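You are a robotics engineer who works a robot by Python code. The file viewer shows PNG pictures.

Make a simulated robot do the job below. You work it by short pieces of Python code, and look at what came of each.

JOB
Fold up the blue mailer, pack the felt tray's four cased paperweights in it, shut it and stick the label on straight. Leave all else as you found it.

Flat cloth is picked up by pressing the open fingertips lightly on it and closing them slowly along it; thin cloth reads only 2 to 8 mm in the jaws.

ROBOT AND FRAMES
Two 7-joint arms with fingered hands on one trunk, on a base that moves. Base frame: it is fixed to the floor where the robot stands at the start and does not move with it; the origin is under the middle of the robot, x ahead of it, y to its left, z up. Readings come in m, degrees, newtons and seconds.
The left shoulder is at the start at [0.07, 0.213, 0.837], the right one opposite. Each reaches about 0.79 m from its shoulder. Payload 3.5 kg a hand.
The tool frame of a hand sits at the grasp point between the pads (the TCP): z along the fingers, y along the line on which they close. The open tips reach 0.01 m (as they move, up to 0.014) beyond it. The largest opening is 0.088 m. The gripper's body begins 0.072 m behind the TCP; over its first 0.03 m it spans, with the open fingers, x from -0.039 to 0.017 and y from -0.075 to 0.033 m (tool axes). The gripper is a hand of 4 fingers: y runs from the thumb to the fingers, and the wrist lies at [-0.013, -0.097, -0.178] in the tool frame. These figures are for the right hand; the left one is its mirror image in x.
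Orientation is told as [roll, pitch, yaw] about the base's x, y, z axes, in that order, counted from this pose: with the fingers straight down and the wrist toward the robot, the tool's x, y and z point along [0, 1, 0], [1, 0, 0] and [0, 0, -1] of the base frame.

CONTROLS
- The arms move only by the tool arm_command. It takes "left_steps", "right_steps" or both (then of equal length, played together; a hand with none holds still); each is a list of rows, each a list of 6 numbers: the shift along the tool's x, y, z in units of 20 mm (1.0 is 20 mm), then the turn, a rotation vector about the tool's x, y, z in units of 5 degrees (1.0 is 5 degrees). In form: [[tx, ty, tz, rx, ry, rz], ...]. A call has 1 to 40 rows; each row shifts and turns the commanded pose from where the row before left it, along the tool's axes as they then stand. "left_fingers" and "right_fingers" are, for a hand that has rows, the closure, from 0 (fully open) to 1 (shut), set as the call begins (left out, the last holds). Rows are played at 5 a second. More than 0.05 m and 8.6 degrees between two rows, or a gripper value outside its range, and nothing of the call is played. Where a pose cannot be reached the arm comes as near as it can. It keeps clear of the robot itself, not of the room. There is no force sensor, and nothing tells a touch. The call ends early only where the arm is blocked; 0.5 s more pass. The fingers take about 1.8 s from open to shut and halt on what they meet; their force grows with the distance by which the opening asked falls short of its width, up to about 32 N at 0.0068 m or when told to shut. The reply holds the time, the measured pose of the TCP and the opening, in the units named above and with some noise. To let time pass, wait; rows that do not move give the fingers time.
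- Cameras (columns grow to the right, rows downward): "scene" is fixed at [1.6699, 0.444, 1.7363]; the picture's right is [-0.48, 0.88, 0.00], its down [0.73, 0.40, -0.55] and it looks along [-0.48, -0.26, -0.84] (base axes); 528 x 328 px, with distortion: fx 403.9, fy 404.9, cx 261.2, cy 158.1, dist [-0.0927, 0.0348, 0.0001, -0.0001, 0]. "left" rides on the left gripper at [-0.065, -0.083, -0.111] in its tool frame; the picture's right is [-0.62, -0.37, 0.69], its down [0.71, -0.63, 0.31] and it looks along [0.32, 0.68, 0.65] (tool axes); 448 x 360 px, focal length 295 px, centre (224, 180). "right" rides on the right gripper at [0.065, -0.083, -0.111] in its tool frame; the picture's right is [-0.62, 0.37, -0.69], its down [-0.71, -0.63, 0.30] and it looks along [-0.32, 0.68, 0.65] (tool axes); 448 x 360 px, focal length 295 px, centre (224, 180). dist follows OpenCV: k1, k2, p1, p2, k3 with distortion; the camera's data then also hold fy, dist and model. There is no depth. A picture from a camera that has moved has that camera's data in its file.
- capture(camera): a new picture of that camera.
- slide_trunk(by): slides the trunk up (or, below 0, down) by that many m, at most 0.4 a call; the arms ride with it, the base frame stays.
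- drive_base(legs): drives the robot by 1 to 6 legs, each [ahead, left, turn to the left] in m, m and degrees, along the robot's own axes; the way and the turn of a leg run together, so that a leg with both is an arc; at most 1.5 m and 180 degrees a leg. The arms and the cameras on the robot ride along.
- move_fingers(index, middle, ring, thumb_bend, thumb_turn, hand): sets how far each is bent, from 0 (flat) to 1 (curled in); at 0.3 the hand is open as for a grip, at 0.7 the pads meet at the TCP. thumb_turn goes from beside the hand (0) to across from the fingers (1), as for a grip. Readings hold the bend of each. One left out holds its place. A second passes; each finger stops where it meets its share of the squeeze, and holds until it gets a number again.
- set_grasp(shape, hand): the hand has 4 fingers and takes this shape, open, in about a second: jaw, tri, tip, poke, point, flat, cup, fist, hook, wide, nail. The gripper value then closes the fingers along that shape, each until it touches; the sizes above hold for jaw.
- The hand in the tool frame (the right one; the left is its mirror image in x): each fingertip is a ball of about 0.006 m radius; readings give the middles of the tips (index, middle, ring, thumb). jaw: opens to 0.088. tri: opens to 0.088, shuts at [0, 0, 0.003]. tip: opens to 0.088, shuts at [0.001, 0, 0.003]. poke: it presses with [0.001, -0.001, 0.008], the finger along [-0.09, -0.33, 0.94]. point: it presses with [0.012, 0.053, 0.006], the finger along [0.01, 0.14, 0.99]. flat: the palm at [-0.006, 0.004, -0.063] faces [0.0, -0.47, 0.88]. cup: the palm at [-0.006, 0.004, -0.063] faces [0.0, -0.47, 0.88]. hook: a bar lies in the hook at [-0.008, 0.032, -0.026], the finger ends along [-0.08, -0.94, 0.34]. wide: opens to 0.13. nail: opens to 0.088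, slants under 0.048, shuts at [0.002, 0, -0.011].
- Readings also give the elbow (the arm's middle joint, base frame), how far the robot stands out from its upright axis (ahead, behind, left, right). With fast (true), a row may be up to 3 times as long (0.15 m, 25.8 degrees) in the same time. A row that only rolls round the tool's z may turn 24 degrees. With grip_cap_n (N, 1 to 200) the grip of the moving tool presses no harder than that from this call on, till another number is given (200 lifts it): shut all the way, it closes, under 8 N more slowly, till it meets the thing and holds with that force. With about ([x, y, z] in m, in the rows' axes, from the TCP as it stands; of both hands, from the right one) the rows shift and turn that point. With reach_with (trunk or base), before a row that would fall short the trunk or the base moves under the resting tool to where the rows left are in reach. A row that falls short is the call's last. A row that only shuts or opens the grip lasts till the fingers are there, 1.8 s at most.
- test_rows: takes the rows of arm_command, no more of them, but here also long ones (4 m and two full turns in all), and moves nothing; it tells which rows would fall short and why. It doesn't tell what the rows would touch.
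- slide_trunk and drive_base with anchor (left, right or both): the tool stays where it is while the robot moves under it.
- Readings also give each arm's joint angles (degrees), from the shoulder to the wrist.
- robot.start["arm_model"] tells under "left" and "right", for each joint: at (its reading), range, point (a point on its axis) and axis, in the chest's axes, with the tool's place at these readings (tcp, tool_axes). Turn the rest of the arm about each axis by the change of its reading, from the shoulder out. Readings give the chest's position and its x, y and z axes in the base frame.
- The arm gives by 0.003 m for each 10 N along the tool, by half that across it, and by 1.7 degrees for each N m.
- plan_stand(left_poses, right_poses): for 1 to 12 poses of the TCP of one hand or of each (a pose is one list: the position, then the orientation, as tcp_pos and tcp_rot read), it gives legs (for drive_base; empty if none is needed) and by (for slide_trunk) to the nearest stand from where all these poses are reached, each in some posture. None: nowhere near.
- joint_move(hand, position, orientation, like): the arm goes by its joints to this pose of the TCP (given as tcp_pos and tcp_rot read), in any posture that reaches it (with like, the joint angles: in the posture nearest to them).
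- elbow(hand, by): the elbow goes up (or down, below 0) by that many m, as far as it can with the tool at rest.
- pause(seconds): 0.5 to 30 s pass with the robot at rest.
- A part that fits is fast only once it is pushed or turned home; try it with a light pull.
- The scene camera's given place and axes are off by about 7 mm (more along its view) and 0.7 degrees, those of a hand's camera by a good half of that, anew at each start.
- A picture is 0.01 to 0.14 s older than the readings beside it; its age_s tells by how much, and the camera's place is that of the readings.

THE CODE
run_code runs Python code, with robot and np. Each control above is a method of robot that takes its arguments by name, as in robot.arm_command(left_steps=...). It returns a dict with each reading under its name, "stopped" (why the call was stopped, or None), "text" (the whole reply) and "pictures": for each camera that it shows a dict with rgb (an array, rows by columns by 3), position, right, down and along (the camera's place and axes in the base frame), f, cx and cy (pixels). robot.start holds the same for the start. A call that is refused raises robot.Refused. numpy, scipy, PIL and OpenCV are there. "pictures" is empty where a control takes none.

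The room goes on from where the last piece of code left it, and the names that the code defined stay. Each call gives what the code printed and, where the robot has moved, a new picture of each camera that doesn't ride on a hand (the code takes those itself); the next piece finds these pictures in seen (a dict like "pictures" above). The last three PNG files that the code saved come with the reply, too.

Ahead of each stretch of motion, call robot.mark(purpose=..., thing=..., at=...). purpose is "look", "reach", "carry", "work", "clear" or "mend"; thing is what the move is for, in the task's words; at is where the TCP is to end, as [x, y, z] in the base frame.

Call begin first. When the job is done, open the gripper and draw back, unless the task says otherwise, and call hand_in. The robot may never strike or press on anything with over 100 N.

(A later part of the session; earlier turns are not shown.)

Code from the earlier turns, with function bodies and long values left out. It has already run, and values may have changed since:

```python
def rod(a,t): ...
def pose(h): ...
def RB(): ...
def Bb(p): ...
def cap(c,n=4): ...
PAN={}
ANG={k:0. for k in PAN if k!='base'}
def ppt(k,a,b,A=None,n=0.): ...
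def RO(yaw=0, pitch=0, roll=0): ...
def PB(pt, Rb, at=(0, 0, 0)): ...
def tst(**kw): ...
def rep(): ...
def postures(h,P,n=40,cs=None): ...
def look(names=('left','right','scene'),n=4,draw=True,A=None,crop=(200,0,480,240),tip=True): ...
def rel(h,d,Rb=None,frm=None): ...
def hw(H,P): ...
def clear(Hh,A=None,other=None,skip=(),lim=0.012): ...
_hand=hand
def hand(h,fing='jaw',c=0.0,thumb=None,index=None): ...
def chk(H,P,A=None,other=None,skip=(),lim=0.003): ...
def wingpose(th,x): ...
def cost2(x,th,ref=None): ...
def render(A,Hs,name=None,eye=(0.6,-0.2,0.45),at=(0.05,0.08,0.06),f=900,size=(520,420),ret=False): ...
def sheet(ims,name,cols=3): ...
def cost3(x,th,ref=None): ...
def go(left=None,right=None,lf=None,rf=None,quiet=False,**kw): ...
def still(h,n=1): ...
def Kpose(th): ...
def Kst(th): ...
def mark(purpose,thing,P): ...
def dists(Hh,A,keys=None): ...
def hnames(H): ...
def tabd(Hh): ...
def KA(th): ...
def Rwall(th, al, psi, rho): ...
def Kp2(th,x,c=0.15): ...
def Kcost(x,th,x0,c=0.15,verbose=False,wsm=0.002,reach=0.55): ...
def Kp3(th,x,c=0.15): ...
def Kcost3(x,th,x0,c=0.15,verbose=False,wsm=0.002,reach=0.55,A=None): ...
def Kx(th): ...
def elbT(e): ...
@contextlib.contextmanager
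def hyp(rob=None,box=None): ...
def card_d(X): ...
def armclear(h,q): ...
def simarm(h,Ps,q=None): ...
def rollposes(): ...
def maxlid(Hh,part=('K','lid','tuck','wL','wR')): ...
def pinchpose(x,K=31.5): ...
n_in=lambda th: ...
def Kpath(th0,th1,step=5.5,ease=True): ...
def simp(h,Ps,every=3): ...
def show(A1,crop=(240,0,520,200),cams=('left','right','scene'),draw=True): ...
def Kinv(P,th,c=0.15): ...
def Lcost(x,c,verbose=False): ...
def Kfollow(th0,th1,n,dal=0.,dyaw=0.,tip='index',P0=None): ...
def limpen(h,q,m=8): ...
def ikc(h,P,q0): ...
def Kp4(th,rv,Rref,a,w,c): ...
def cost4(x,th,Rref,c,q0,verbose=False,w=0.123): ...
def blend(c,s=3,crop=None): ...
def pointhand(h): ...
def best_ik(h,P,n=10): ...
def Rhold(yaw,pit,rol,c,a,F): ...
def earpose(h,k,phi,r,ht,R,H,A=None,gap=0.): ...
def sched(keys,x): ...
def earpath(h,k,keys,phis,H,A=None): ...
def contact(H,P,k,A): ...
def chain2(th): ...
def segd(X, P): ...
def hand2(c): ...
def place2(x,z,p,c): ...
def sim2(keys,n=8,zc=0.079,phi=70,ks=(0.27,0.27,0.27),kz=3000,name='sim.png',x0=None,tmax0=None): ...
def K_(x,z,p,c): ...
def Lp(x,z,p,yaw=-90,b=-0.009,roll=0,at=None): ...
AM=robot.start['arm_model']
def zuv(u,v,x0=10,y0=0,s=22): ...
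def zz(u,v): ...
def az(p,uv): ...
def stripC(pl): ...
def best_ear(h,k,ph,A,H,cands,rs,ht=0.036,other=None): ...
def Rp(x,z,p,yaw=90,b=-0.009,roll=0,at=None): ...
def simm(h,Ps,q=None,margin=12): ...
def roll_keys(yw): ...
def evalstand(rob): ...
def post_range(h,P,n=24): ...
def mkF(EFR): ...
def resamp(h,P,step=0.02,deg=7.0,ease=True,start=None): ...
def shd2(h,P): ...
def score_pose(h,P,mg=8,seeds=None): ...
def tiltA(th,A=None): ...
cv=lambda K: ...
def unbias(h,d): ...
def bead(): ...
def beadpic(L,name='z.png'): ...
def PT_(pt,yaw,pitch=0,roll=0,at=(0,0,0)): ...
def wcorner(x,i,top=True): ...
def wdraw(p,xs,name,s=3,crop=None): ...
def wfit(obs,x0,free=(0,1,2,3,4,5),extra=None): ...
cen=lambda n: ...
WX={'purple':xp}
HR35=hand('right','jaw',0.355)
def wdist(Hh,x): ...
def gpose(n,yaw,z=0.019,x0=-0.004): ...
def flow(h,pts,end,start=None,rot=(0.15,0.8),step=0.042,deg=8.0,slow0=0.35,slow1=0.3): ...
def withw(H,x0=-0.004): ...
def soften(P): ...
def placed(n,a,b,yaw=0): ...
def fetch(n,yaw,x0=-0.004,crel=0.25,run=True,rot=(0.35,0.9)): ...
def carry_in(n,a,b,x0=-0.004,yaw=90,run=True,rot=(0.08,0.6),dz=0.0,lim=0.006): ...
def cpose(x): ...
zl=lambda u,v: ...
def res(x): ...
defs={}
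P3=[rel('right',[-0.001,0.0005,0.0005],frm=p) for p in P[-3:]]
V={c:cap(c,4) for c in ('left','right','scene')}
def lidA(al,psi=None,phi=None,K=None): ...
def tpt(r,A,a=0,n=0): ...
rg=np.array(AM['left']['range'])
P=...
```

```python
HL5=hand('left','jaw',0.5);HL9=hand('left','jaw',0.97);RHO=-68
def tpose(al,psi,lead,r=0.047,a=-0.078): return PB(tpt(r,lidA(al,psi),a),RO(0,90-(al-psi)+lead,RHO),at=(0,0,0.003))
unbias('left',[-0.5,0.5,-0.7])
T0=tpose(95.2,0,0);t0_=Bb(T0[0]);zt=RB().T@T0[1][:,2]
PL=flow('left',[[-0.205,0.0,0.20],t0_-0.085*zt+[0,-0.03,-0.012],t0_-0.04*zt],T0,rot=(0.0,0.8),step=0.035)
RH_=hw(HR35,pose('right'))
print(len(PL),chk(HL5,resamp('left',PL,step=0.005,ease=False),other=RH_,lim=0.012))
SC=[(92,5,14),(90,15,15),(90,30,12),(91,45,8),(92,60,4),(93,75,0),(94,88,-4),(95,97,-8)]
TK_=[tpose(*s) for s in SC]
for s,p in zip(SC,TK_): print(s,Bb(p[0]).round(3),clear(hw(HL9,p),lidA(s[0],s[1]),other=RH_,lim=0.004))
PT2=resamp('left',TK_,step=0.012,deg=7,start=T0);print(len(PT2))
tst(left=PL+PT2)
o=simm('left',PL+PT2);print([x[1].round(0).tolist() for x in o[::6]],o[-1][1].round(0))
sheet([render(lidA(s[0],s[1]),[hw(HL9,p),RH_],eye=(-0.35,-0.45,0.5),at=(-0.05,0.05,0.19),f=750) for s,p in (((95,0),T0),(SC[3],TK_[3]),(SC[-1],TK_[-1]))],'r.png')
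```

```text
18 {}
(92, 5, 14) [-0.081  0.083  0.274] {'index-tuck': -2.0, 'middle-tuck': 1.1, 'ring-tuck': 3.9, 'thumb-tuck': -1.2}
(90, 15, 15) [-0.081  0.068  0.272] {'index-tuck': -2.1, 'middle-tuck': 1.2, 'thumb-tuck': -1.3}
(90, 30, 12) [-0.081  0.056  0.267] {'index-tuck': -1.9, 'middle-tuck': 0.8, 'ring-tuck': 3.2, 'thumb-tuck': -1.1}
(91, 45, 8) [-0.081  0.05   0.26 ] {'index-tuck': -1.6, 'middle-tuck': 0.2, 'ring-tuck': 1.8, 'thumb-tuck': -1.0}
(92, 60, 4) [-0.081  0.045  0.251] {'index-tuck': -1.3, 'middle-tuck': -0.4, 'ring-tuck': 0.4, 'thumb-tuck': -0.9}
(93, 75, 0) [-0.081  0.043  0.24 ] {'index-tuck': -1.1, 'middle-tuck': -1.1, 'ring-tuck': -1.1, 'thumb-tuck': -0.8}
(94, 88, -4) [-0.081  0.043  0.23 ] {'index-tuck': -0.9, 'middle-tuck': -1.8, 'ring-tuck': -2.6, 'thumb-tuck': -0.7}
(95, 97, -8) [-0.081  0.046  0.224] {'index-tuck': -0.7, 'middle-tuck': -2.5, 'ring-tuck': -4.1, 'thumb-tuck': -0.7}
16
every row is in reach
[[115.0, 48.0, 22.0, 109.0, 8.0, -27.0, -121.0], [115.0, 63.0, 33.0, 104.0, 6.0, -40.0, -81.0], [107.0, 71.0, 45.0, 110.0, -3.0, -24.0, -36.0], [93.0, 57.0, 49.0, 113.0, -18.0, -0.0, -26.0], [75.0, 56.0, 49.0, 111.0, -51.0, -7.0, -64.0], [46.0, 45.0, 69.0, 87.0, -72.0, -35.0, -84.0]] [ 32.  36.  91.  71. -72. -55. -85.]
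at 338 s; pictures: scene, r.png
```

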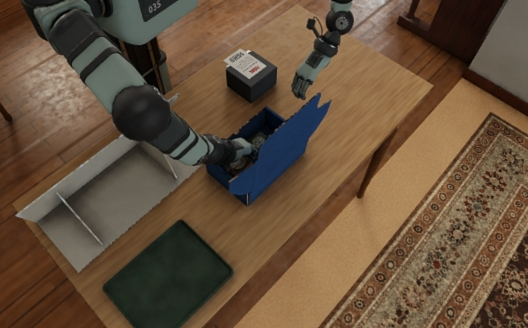

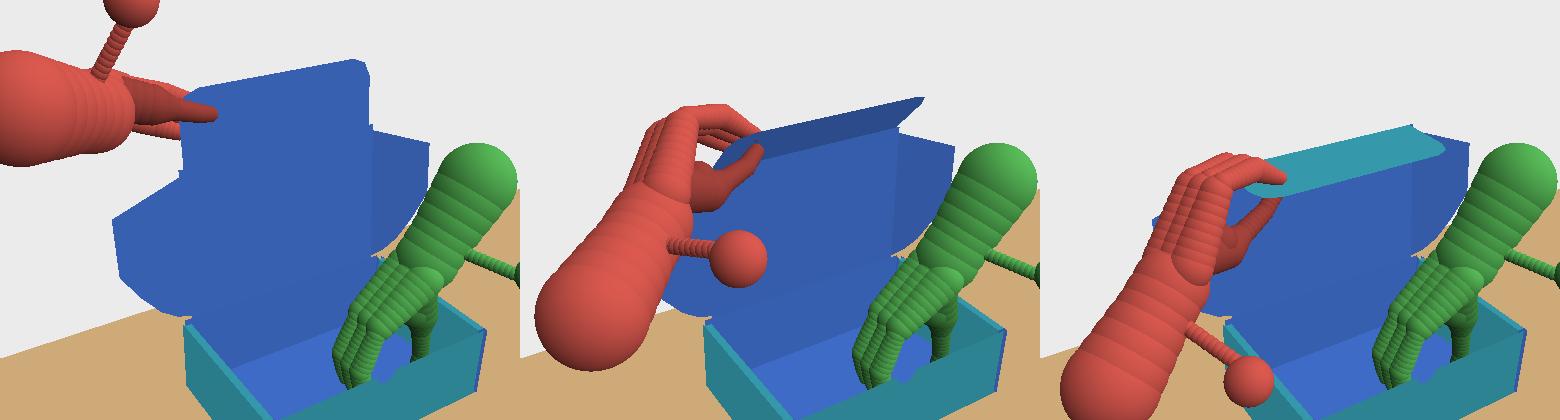

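```python
pics=look(crop=(120,60,400,300))
rep()
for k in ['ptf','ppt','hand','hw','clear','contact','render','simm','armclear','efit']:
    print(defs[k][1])
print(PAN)
```

```text
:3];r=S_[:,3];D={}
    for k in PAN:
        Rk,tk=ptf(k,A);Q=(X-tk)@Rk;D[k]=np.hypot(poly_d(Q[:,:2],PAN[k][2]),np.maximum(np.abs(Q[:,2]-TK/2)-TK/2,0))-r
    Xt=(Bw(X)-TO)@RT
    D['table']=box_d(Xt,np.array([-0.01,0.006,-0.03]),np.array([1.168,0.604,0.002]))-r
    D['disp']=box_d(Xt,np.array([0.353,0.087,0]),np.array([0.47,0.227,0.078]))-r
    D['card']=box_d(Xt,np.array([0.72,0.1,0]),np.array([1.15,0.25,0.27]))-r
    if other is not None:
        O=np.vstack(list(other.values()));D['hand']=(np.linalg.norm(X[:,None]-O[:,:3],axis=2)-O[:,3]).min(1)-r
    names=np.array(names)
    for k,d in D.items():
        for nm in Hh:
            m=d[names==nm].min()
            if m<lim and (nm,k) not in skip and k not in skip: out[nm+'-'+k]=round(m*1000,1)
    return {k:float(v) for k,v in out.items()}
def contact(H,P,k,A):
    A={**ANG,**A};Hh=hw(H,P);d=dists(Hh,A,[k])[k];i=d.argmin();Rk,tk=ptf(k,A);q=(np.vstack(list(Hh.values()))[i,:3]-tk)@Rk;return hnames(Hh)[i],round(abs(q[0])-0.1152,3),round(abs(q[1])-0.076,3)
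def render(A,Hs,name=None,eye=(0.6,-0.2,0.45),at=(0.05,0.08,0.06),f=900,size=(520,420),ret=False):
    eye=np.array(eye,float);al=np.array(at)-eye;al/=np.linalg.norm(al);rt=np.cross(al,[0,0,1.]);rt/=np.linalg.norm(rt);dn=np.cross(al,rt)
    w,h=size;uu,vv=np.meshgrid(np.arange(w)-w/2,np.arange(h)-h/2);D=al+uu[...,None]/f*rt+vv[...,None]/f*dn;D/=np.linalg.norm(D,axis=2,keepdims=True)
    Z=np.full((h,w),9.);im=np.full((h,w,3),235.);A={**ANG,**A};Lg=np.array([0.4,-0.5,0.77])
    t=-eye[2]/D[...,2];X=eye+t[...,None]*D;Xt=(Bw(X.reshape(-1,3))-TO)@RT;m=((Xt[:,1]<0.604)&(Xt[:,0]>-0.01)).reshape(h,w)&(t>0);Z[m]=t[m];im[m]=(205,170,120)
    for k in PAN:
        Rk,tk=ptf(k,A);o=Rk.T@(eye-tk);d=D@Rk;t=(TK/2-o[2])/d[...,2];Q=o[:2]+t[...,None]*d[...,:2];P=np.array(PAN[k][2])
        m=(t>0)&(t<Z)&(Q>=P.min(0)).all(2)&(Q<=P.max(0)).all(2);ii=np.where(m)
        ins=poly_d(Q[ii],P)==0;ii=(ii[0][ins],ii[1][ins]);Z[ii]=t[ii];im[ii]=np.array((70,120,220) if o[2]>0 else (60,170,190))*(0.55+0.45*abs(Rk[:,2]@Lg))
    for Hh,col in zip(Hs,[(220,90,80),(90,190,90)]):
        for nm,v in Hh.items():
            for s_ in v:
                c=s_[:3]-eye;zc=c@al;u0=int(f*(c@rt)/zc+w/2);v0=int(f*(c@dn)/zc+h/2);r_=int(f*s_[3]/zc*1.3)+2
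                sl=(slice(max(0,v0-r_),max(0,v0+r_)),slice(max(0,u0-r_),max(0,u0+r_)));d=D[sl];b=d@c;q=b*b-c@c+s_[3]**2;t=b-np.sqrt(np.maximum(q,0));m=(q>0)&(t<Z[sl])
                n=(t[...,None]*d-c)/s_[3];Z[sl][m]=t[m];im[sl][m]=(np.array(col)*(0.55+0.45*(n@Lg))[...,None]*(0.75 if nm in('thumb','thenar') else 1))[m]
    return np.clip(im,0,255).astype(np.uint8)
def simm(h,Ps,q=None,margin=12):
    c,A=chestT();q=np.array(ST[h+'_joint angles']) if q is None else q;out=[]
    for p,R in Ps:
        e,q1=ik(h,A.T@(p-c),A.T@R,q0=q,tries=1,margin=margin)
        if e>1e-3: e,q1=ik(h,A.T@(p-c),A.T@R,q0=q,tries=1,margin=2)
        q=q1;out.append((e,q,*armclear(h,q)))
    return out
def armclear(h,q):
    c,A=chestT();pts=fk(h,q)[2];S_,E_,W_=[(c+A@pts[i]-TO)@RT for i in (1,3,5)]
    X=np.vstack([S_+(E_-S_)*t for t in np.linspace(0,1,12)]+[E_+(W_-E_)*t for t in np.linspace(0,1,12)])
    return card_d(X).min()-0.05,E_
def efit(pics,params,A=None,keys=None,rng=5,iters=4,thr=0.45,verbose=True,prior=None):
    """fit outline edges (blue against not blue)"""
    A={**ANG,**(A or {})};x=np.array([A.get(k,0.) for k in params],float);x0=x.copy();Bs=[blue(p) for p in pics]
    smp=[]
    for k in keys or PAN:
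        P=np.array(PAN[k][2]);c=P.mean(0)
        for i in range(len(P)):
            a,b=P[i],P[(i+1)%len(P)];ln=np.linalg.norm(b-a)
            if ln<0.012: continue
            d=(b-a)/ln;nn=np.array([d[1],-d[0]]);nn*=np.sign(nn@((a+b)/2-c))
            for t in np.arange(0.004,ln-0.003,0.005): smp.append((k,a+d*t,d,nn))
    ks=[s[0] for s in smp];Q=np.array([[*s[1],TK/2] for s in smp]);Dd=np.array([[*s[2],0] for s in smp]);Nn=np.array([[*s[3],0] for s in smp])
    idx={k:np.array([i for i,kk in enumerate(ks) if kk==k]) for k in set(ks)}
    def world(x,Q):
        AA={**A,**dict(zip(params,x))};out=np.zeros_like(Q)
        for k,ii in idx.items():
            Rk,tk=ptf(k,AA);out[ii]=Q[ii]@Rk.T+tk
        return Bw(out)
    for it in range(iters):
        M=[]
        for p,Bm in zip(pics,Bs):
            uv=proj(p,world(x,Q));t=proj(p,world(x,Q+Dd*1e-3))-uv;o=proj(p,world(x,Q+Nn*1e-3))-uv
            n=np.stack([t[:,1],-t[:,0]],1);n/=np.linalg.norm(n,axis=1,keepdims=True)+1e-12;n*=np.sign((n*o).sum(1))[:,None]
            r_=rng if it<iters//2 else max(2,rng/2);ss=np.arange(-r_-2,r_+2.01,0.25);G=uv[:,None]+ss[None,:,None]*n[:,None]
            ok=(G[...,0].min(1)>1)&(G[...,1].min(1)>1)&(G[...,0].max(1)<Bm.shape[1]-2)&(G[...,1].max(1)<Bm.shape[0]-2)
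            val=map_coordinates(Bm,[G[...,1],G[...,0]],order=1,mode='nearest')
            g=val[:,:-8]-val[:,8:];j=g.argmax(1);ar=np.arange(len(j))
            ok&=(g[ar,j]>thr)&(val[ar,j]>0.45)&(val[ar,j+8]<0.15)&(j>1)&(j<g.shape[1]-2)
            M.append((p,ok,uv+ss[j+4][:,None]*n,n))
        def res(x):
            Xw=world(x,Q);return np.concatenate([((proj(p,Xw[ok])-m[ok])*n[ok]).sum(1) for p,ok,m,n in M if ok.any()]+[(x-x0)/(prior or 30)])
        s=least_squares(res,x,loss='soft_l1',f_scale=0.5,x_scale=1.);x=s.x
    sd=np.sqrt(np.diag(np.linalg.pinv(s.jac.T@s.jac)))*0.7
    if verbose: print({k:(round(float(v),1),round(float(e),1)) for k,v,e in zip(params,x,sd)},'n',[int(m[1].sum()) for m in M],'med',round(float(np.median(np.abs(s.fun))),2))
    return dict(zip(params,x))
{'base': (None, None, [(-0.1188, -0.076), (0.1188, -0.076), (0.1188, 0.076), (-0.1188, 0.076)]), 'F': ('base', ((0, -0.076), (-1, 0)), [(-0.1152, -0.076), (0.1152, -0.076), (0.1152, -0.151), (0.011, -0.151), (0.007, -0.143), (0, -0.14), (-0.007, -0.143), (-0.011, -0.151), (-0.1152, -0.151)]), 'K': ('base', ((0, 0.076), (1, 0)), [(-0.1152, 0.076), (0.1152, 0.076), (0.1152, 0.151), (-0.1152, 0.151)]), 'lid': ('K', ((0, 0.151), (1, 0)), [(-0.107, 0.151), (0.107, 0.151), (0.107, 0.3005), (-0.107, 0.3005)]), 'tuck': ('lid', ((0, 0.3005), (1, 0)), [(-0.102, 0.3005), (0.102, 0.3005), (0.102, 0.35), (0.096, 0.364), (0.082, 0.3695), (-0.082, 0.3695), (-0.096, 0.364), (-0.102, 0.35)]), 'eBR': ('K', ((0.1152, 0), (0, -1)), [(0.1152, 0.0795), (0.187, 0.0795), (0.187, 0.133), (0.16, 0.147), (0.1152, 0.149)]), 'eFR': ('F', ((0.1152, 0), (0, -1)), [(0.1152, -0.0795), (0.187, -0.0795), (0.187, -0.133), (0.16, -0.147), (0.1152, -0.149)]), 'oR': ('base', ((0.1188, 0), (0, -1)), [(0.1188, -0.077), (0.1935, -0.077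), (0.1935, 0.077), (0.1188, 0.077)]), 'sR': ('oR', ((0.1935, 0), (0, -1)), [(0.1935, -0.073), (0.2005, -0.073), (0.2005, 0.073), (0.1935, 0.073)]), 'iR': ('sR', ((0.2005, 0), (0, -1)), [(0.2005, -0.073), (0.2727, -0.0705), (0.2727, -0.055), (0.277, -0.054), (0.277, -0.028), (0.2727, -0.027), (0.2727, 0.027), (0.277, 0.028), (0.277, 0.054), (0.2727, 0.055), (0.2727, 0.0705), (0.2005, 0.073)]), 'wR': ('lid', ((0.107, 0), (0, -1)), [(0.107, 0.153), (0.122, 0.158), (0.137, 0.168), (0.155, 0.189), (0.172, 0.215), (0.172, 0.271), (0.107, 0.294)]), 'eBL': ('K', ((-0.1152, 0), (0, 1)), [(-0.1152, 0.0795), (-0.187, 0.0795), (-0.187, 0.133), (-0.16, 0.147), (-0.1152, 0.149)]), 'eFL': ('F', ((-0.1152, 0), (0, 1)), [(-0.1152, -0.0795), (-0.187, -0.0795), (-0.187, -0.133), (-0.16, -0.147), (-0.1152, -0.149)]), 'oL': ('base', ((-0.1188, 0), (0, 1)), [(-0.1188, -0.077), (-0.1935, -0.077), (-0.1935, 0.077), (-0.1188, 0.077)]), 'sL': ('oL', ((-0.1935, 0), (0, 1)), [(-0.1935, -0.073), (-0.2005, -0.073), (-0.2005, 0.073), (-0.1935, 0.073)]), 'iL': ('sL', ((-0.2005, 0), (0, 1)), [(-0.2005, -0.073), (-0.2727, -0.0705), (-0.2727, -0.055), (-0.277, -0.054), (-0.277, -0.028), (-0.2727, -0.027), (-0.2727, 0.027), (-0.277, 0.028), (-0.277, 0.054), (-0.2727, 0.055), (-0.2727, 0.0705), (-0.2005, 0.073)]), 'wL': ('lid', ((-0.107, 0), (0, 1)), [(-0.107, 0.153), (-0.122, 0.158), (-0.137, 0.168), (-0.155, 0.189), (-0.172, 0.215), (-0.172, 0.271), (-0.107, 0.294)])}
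at 338 s; pictures: left.png, right.png, scene.png
```

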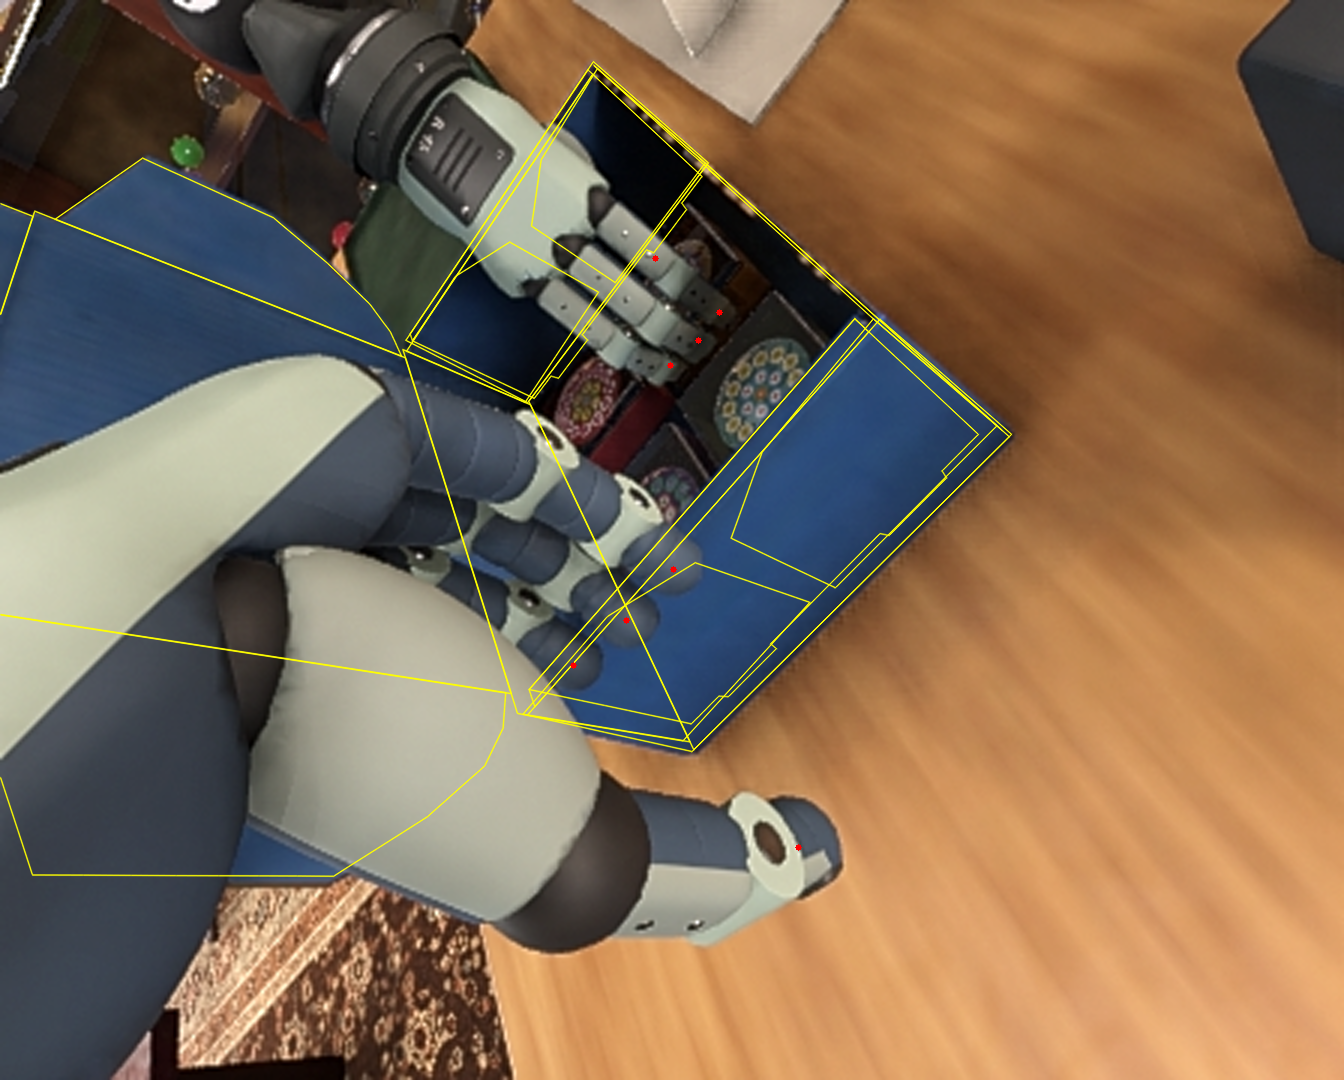

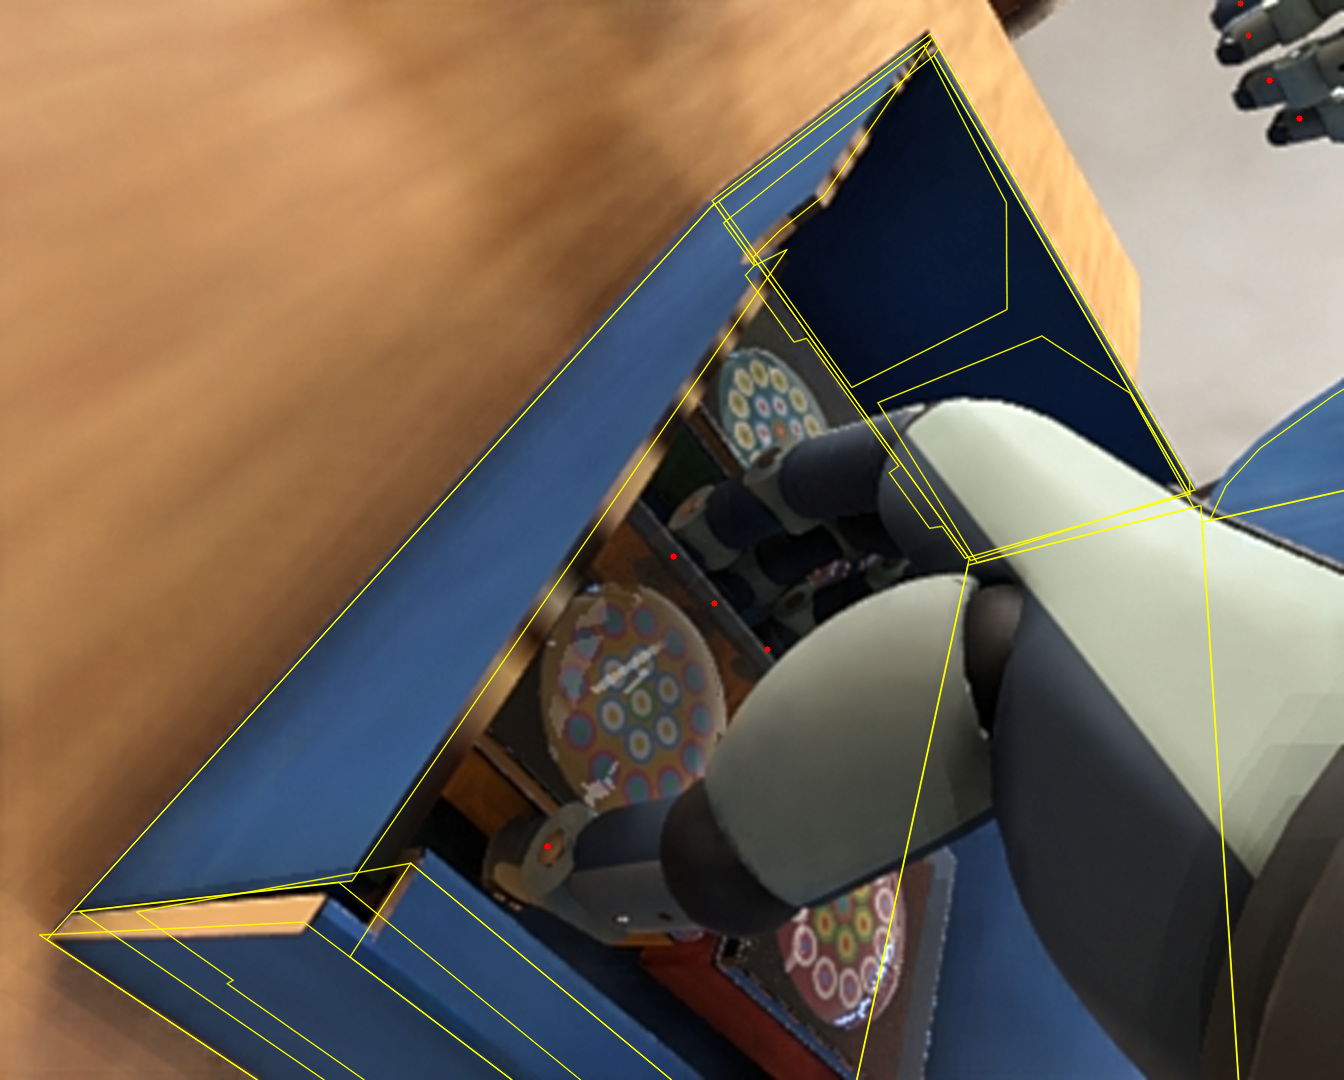

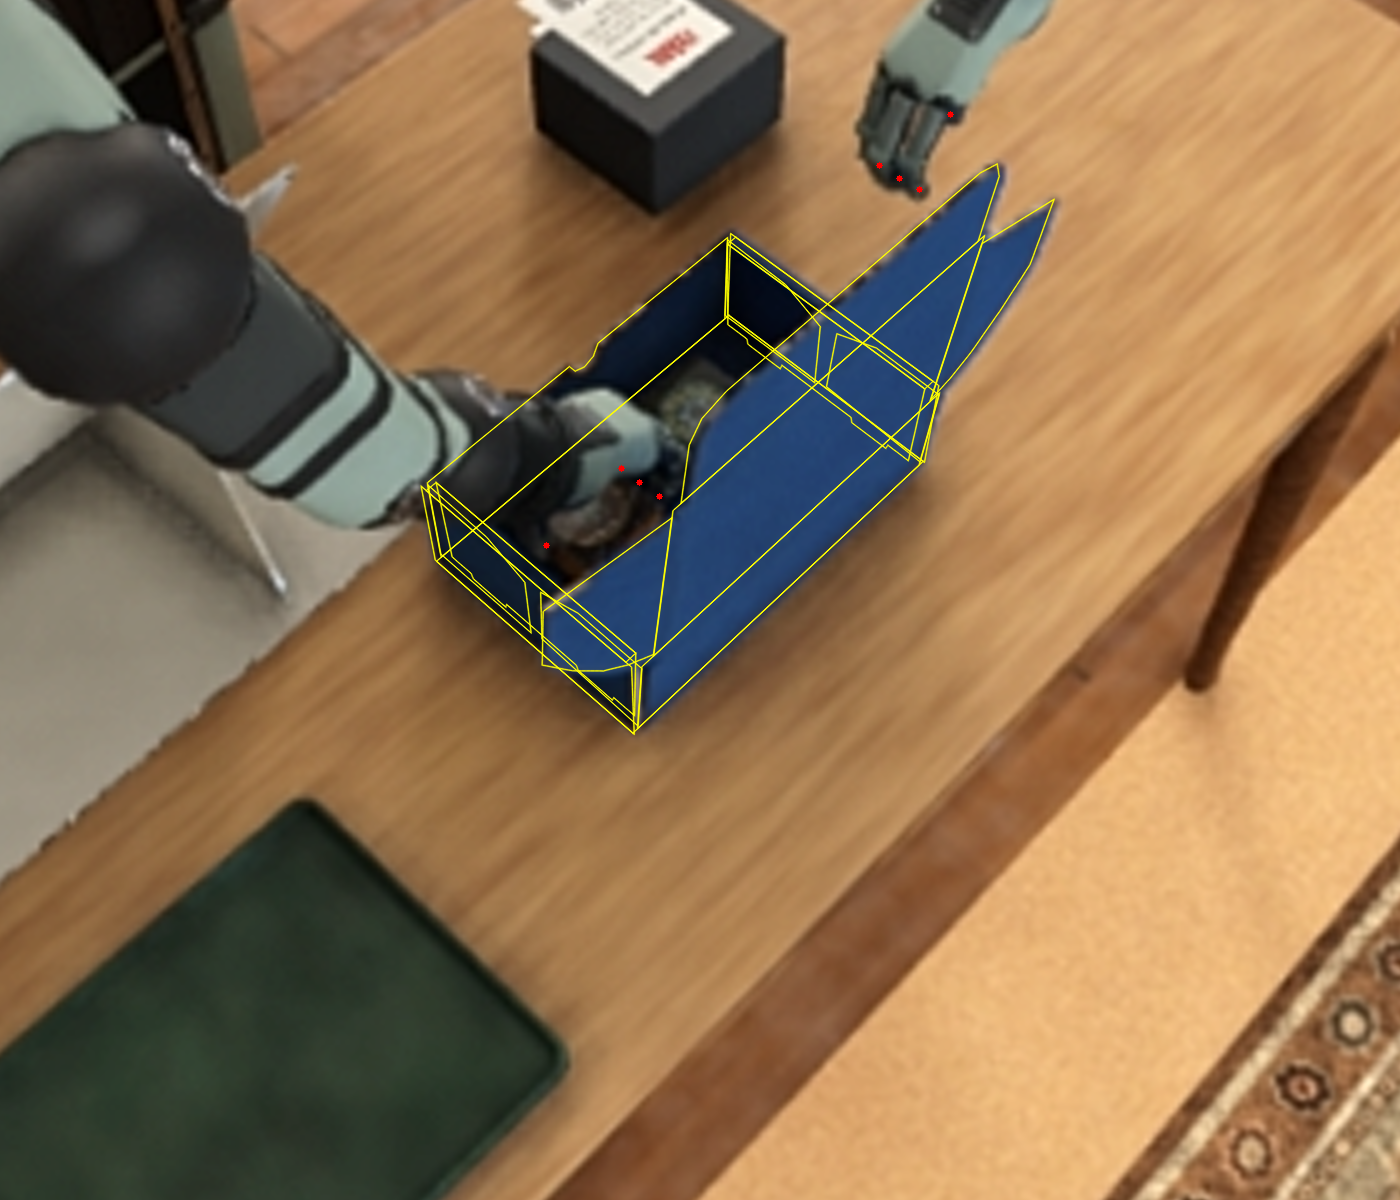

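```python
mark('reach','tuck flap of the mailer',T0)
Pr=[rel('right',[0,0,-0.0025*min(1,(i+1)/8)]) for i in range(len(PL))]
go(left=PL[:-4],right=Pr[:-4])
pics=look(crop=(120,40,400,280))
print([Bb(p[0]).round(3).tolist() for p in PL[-5:]])
```

```text
left tcp [-0.1573  0.0735  0.2934] err mm [-1.2 -1.5  0.9] deg [-0.2 -0.5 -0.1] gap 0.0428 bend [0.5, 0.5, 0.5, 0.51, 1.0] 
   tips [[-149.4, 100.9, 295.5], [-155.5, 101.1, 282.8], [-163.7, 101.6, 271.2], [-156.6, 44.6, 293.5]] q [106.0, 69.1, 43.9, 111.8, -6.9, -18.3, -28.2] elbow [-0.46 -0.23  0.51]
right tcp [ 0.0427 -0.0329  0.02  ] err mm [-0.3 -1.4  3. ] deg [-0.4 -0.1 -0.1] gap 0.0477 bend [0.47, 0.47, 0.47, 0.5, 1.0] 
   tips [[11.6, -37.9, 17.4], [11.4, -23.9, 16.0], [12.0, -9.8, 20.2], [75.6, -33.5, 18.1]] q [88.9, 12.9, 22.2, 101.8, -14.9, 7.2, -100.0] elbow [ 0.27 -0.    0.46]
t 341.5 chest z 1.2704
[[-0.156, 0.075, 0.293], [-0.134, 0.094, 0.29], [-0.11, 0.1, 0.286], [-0.092, 0.099, 0.279], [-0.081, 0.098, 0.273]]
at 341 s; pictures: scene, left.png, right.png, scene.png
```

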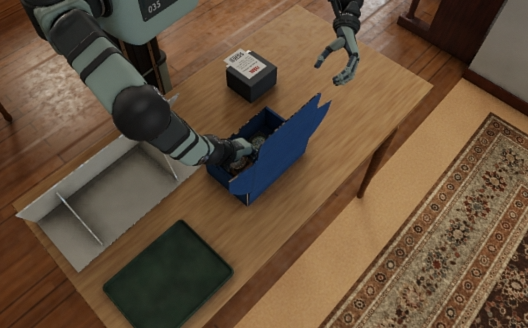

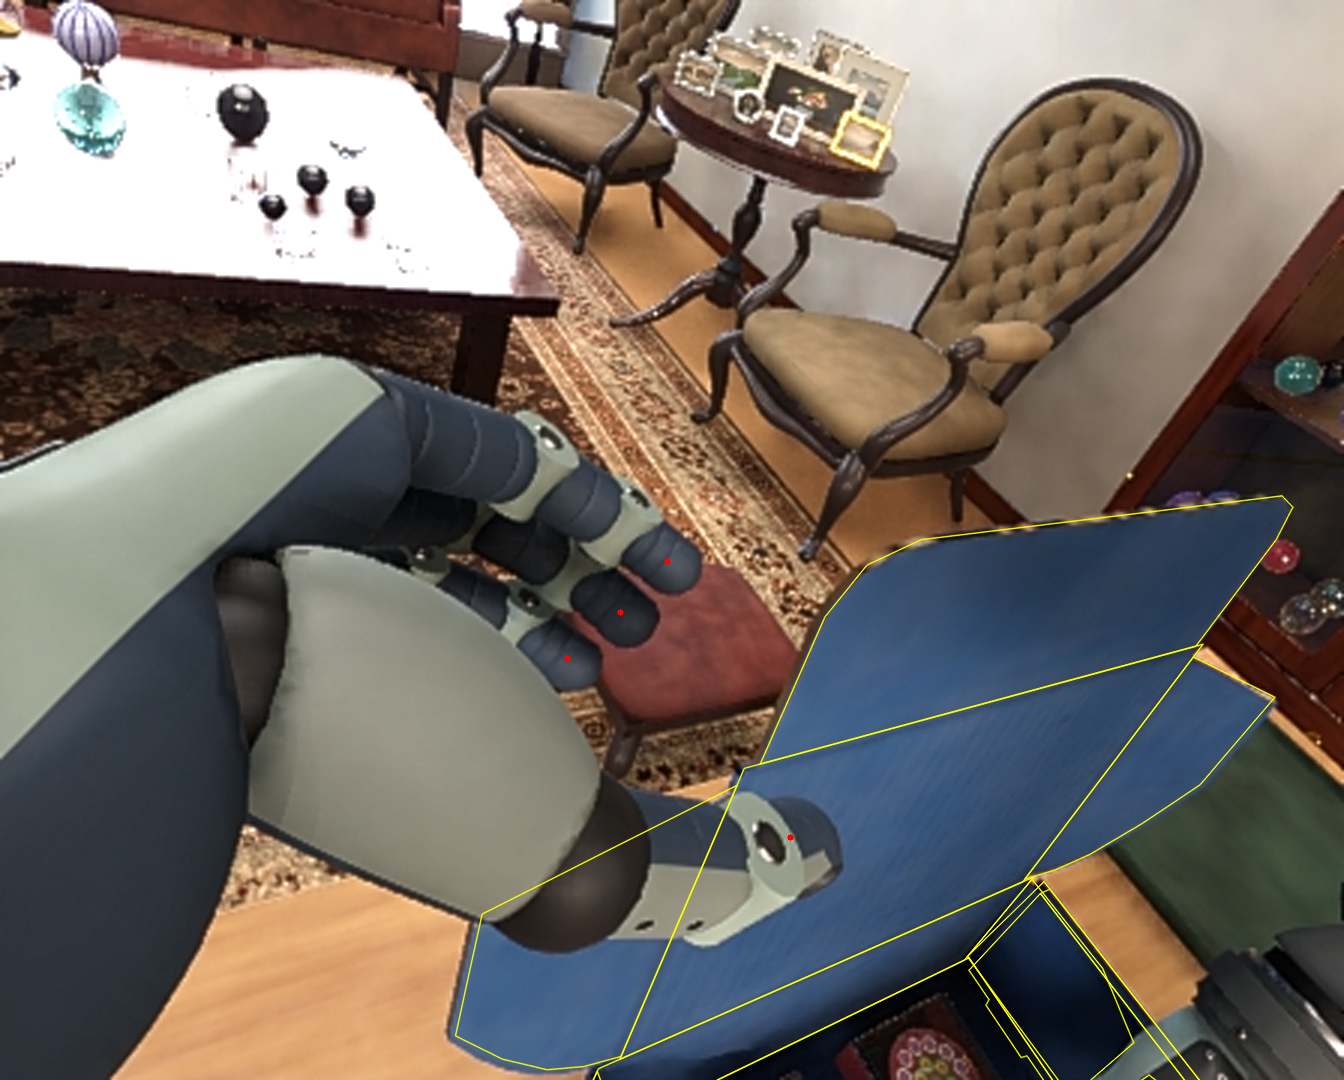

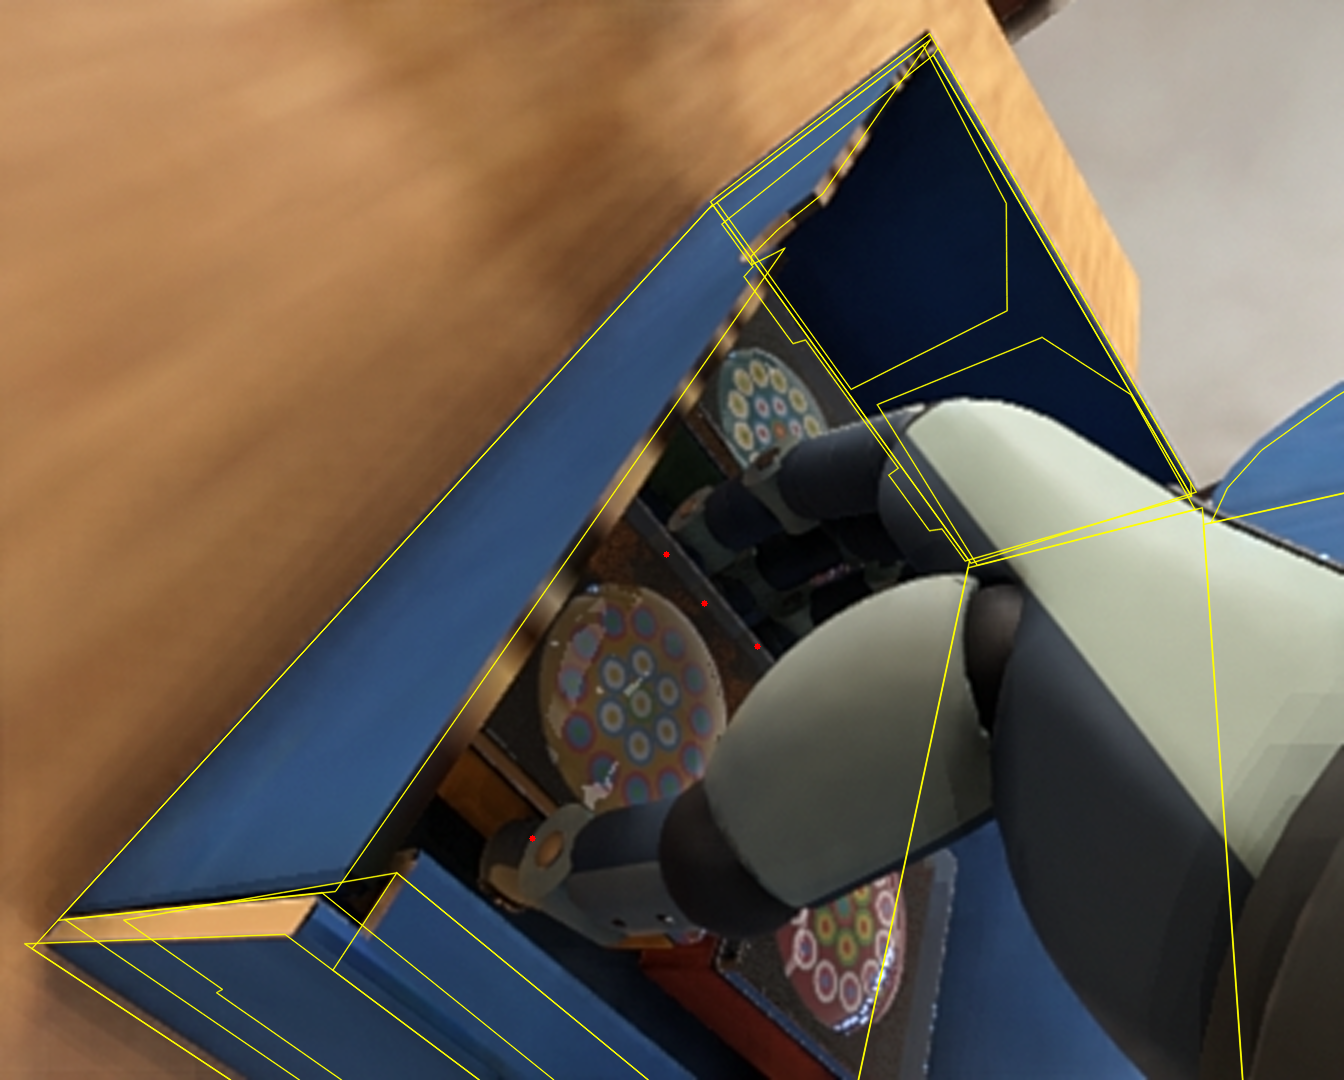

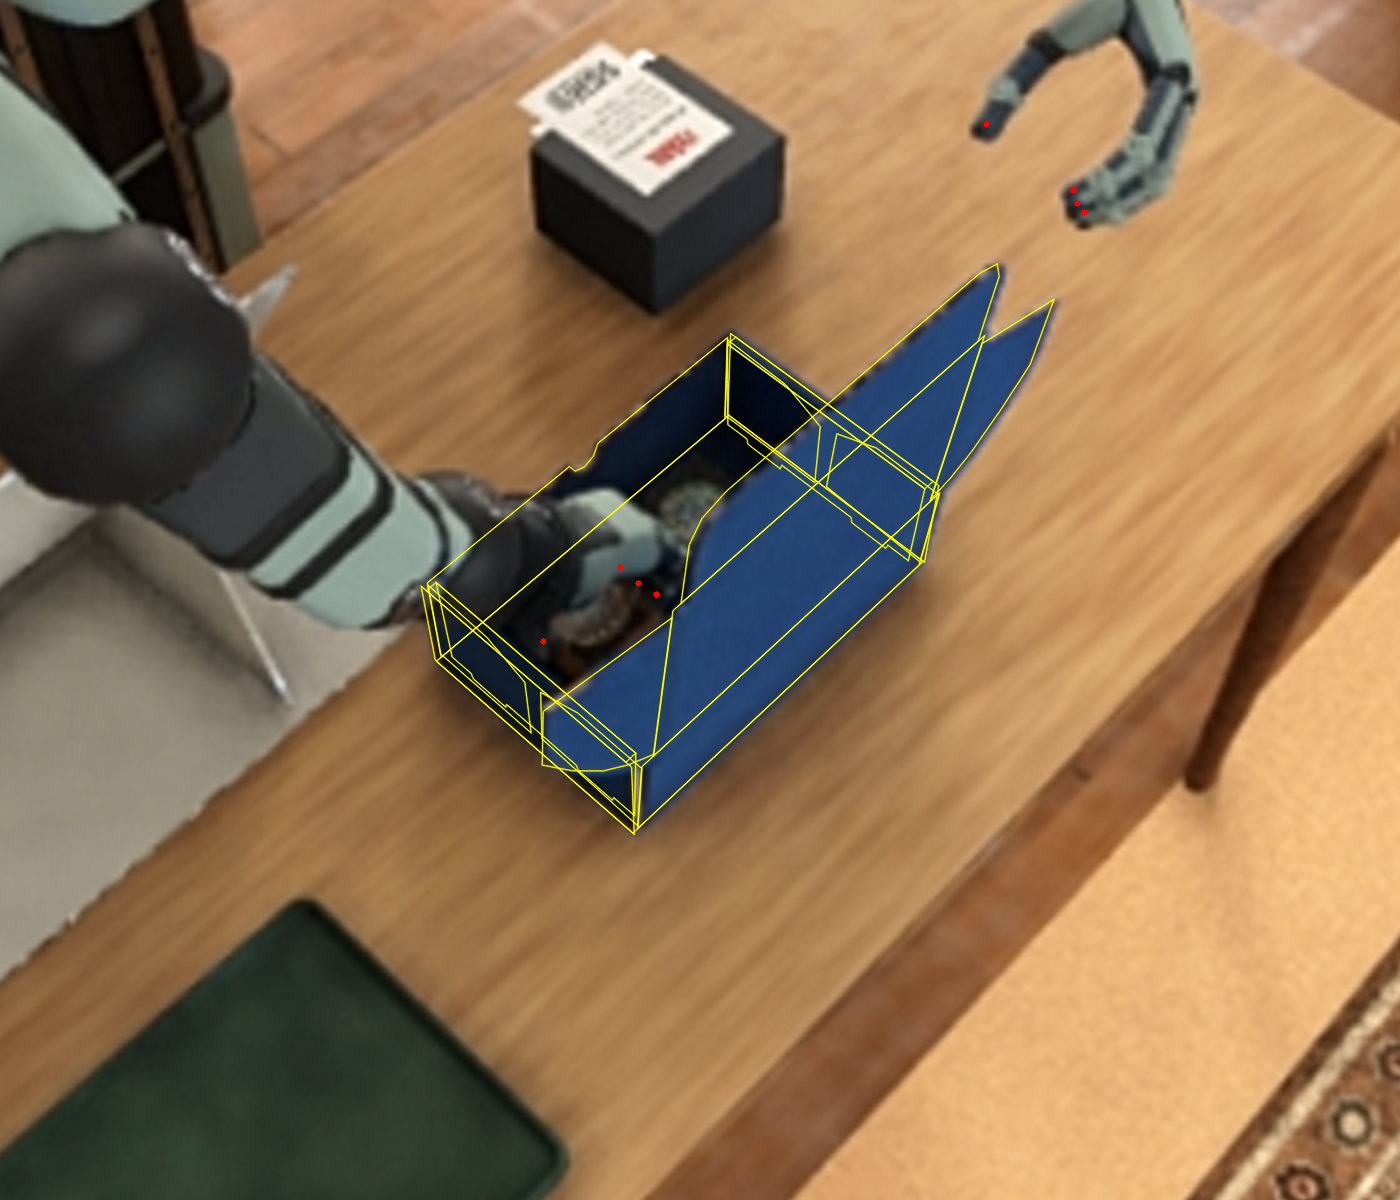

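```python
go(left=PL[-4:],quiet=True)
go(left=still('left',4),lf=1,grip_cap_n=20)
pics=look(('left','scene'),crop=(120,40,400,280))
```

```text
left tcp [-0.0806  0.0969  0.2725] err mm [ 0.2 -1.6 -0.4] deg [-0.2 -0.2  0.2] gap 0.0002 bend [0.71, 0.71, 0.71, 0.7, 1.0] 
   tips [[-75.3, 101.2, 281.1], [-80.7, 100.0, 264.1], [-89.4, 98.6, 250.6], [-77.4, 89.2, 273.6]] q [94.7, 56.4, 50.1, 112.5, -13.5, -1.0, -20.9] elbow [-0.43 -0.17  0.49]
right tcp [ 0.0426 -0.0324  0.02  ] err mm [-0.4 -0.9  3. ] deg [-0.2 -0.   0. ] gap 0.0477 bend [0.47, 0.47, 0.47, 0.5, 1.0] 
   tips [[11.5, -37.5, 17.4], [10.5, -22.8, 16.5], [11.8, -9.4, 20.3], [75.4, -33.0, 18.0]] q [88.6, 12.8, 22.2, 101.4, -14.9, 7.2, -100.1] elbow [ 0.27 -0.    0.46]
t 345.8 chest z 1.2739
at 346 s; pictures: scene, left.png, scene.png
```

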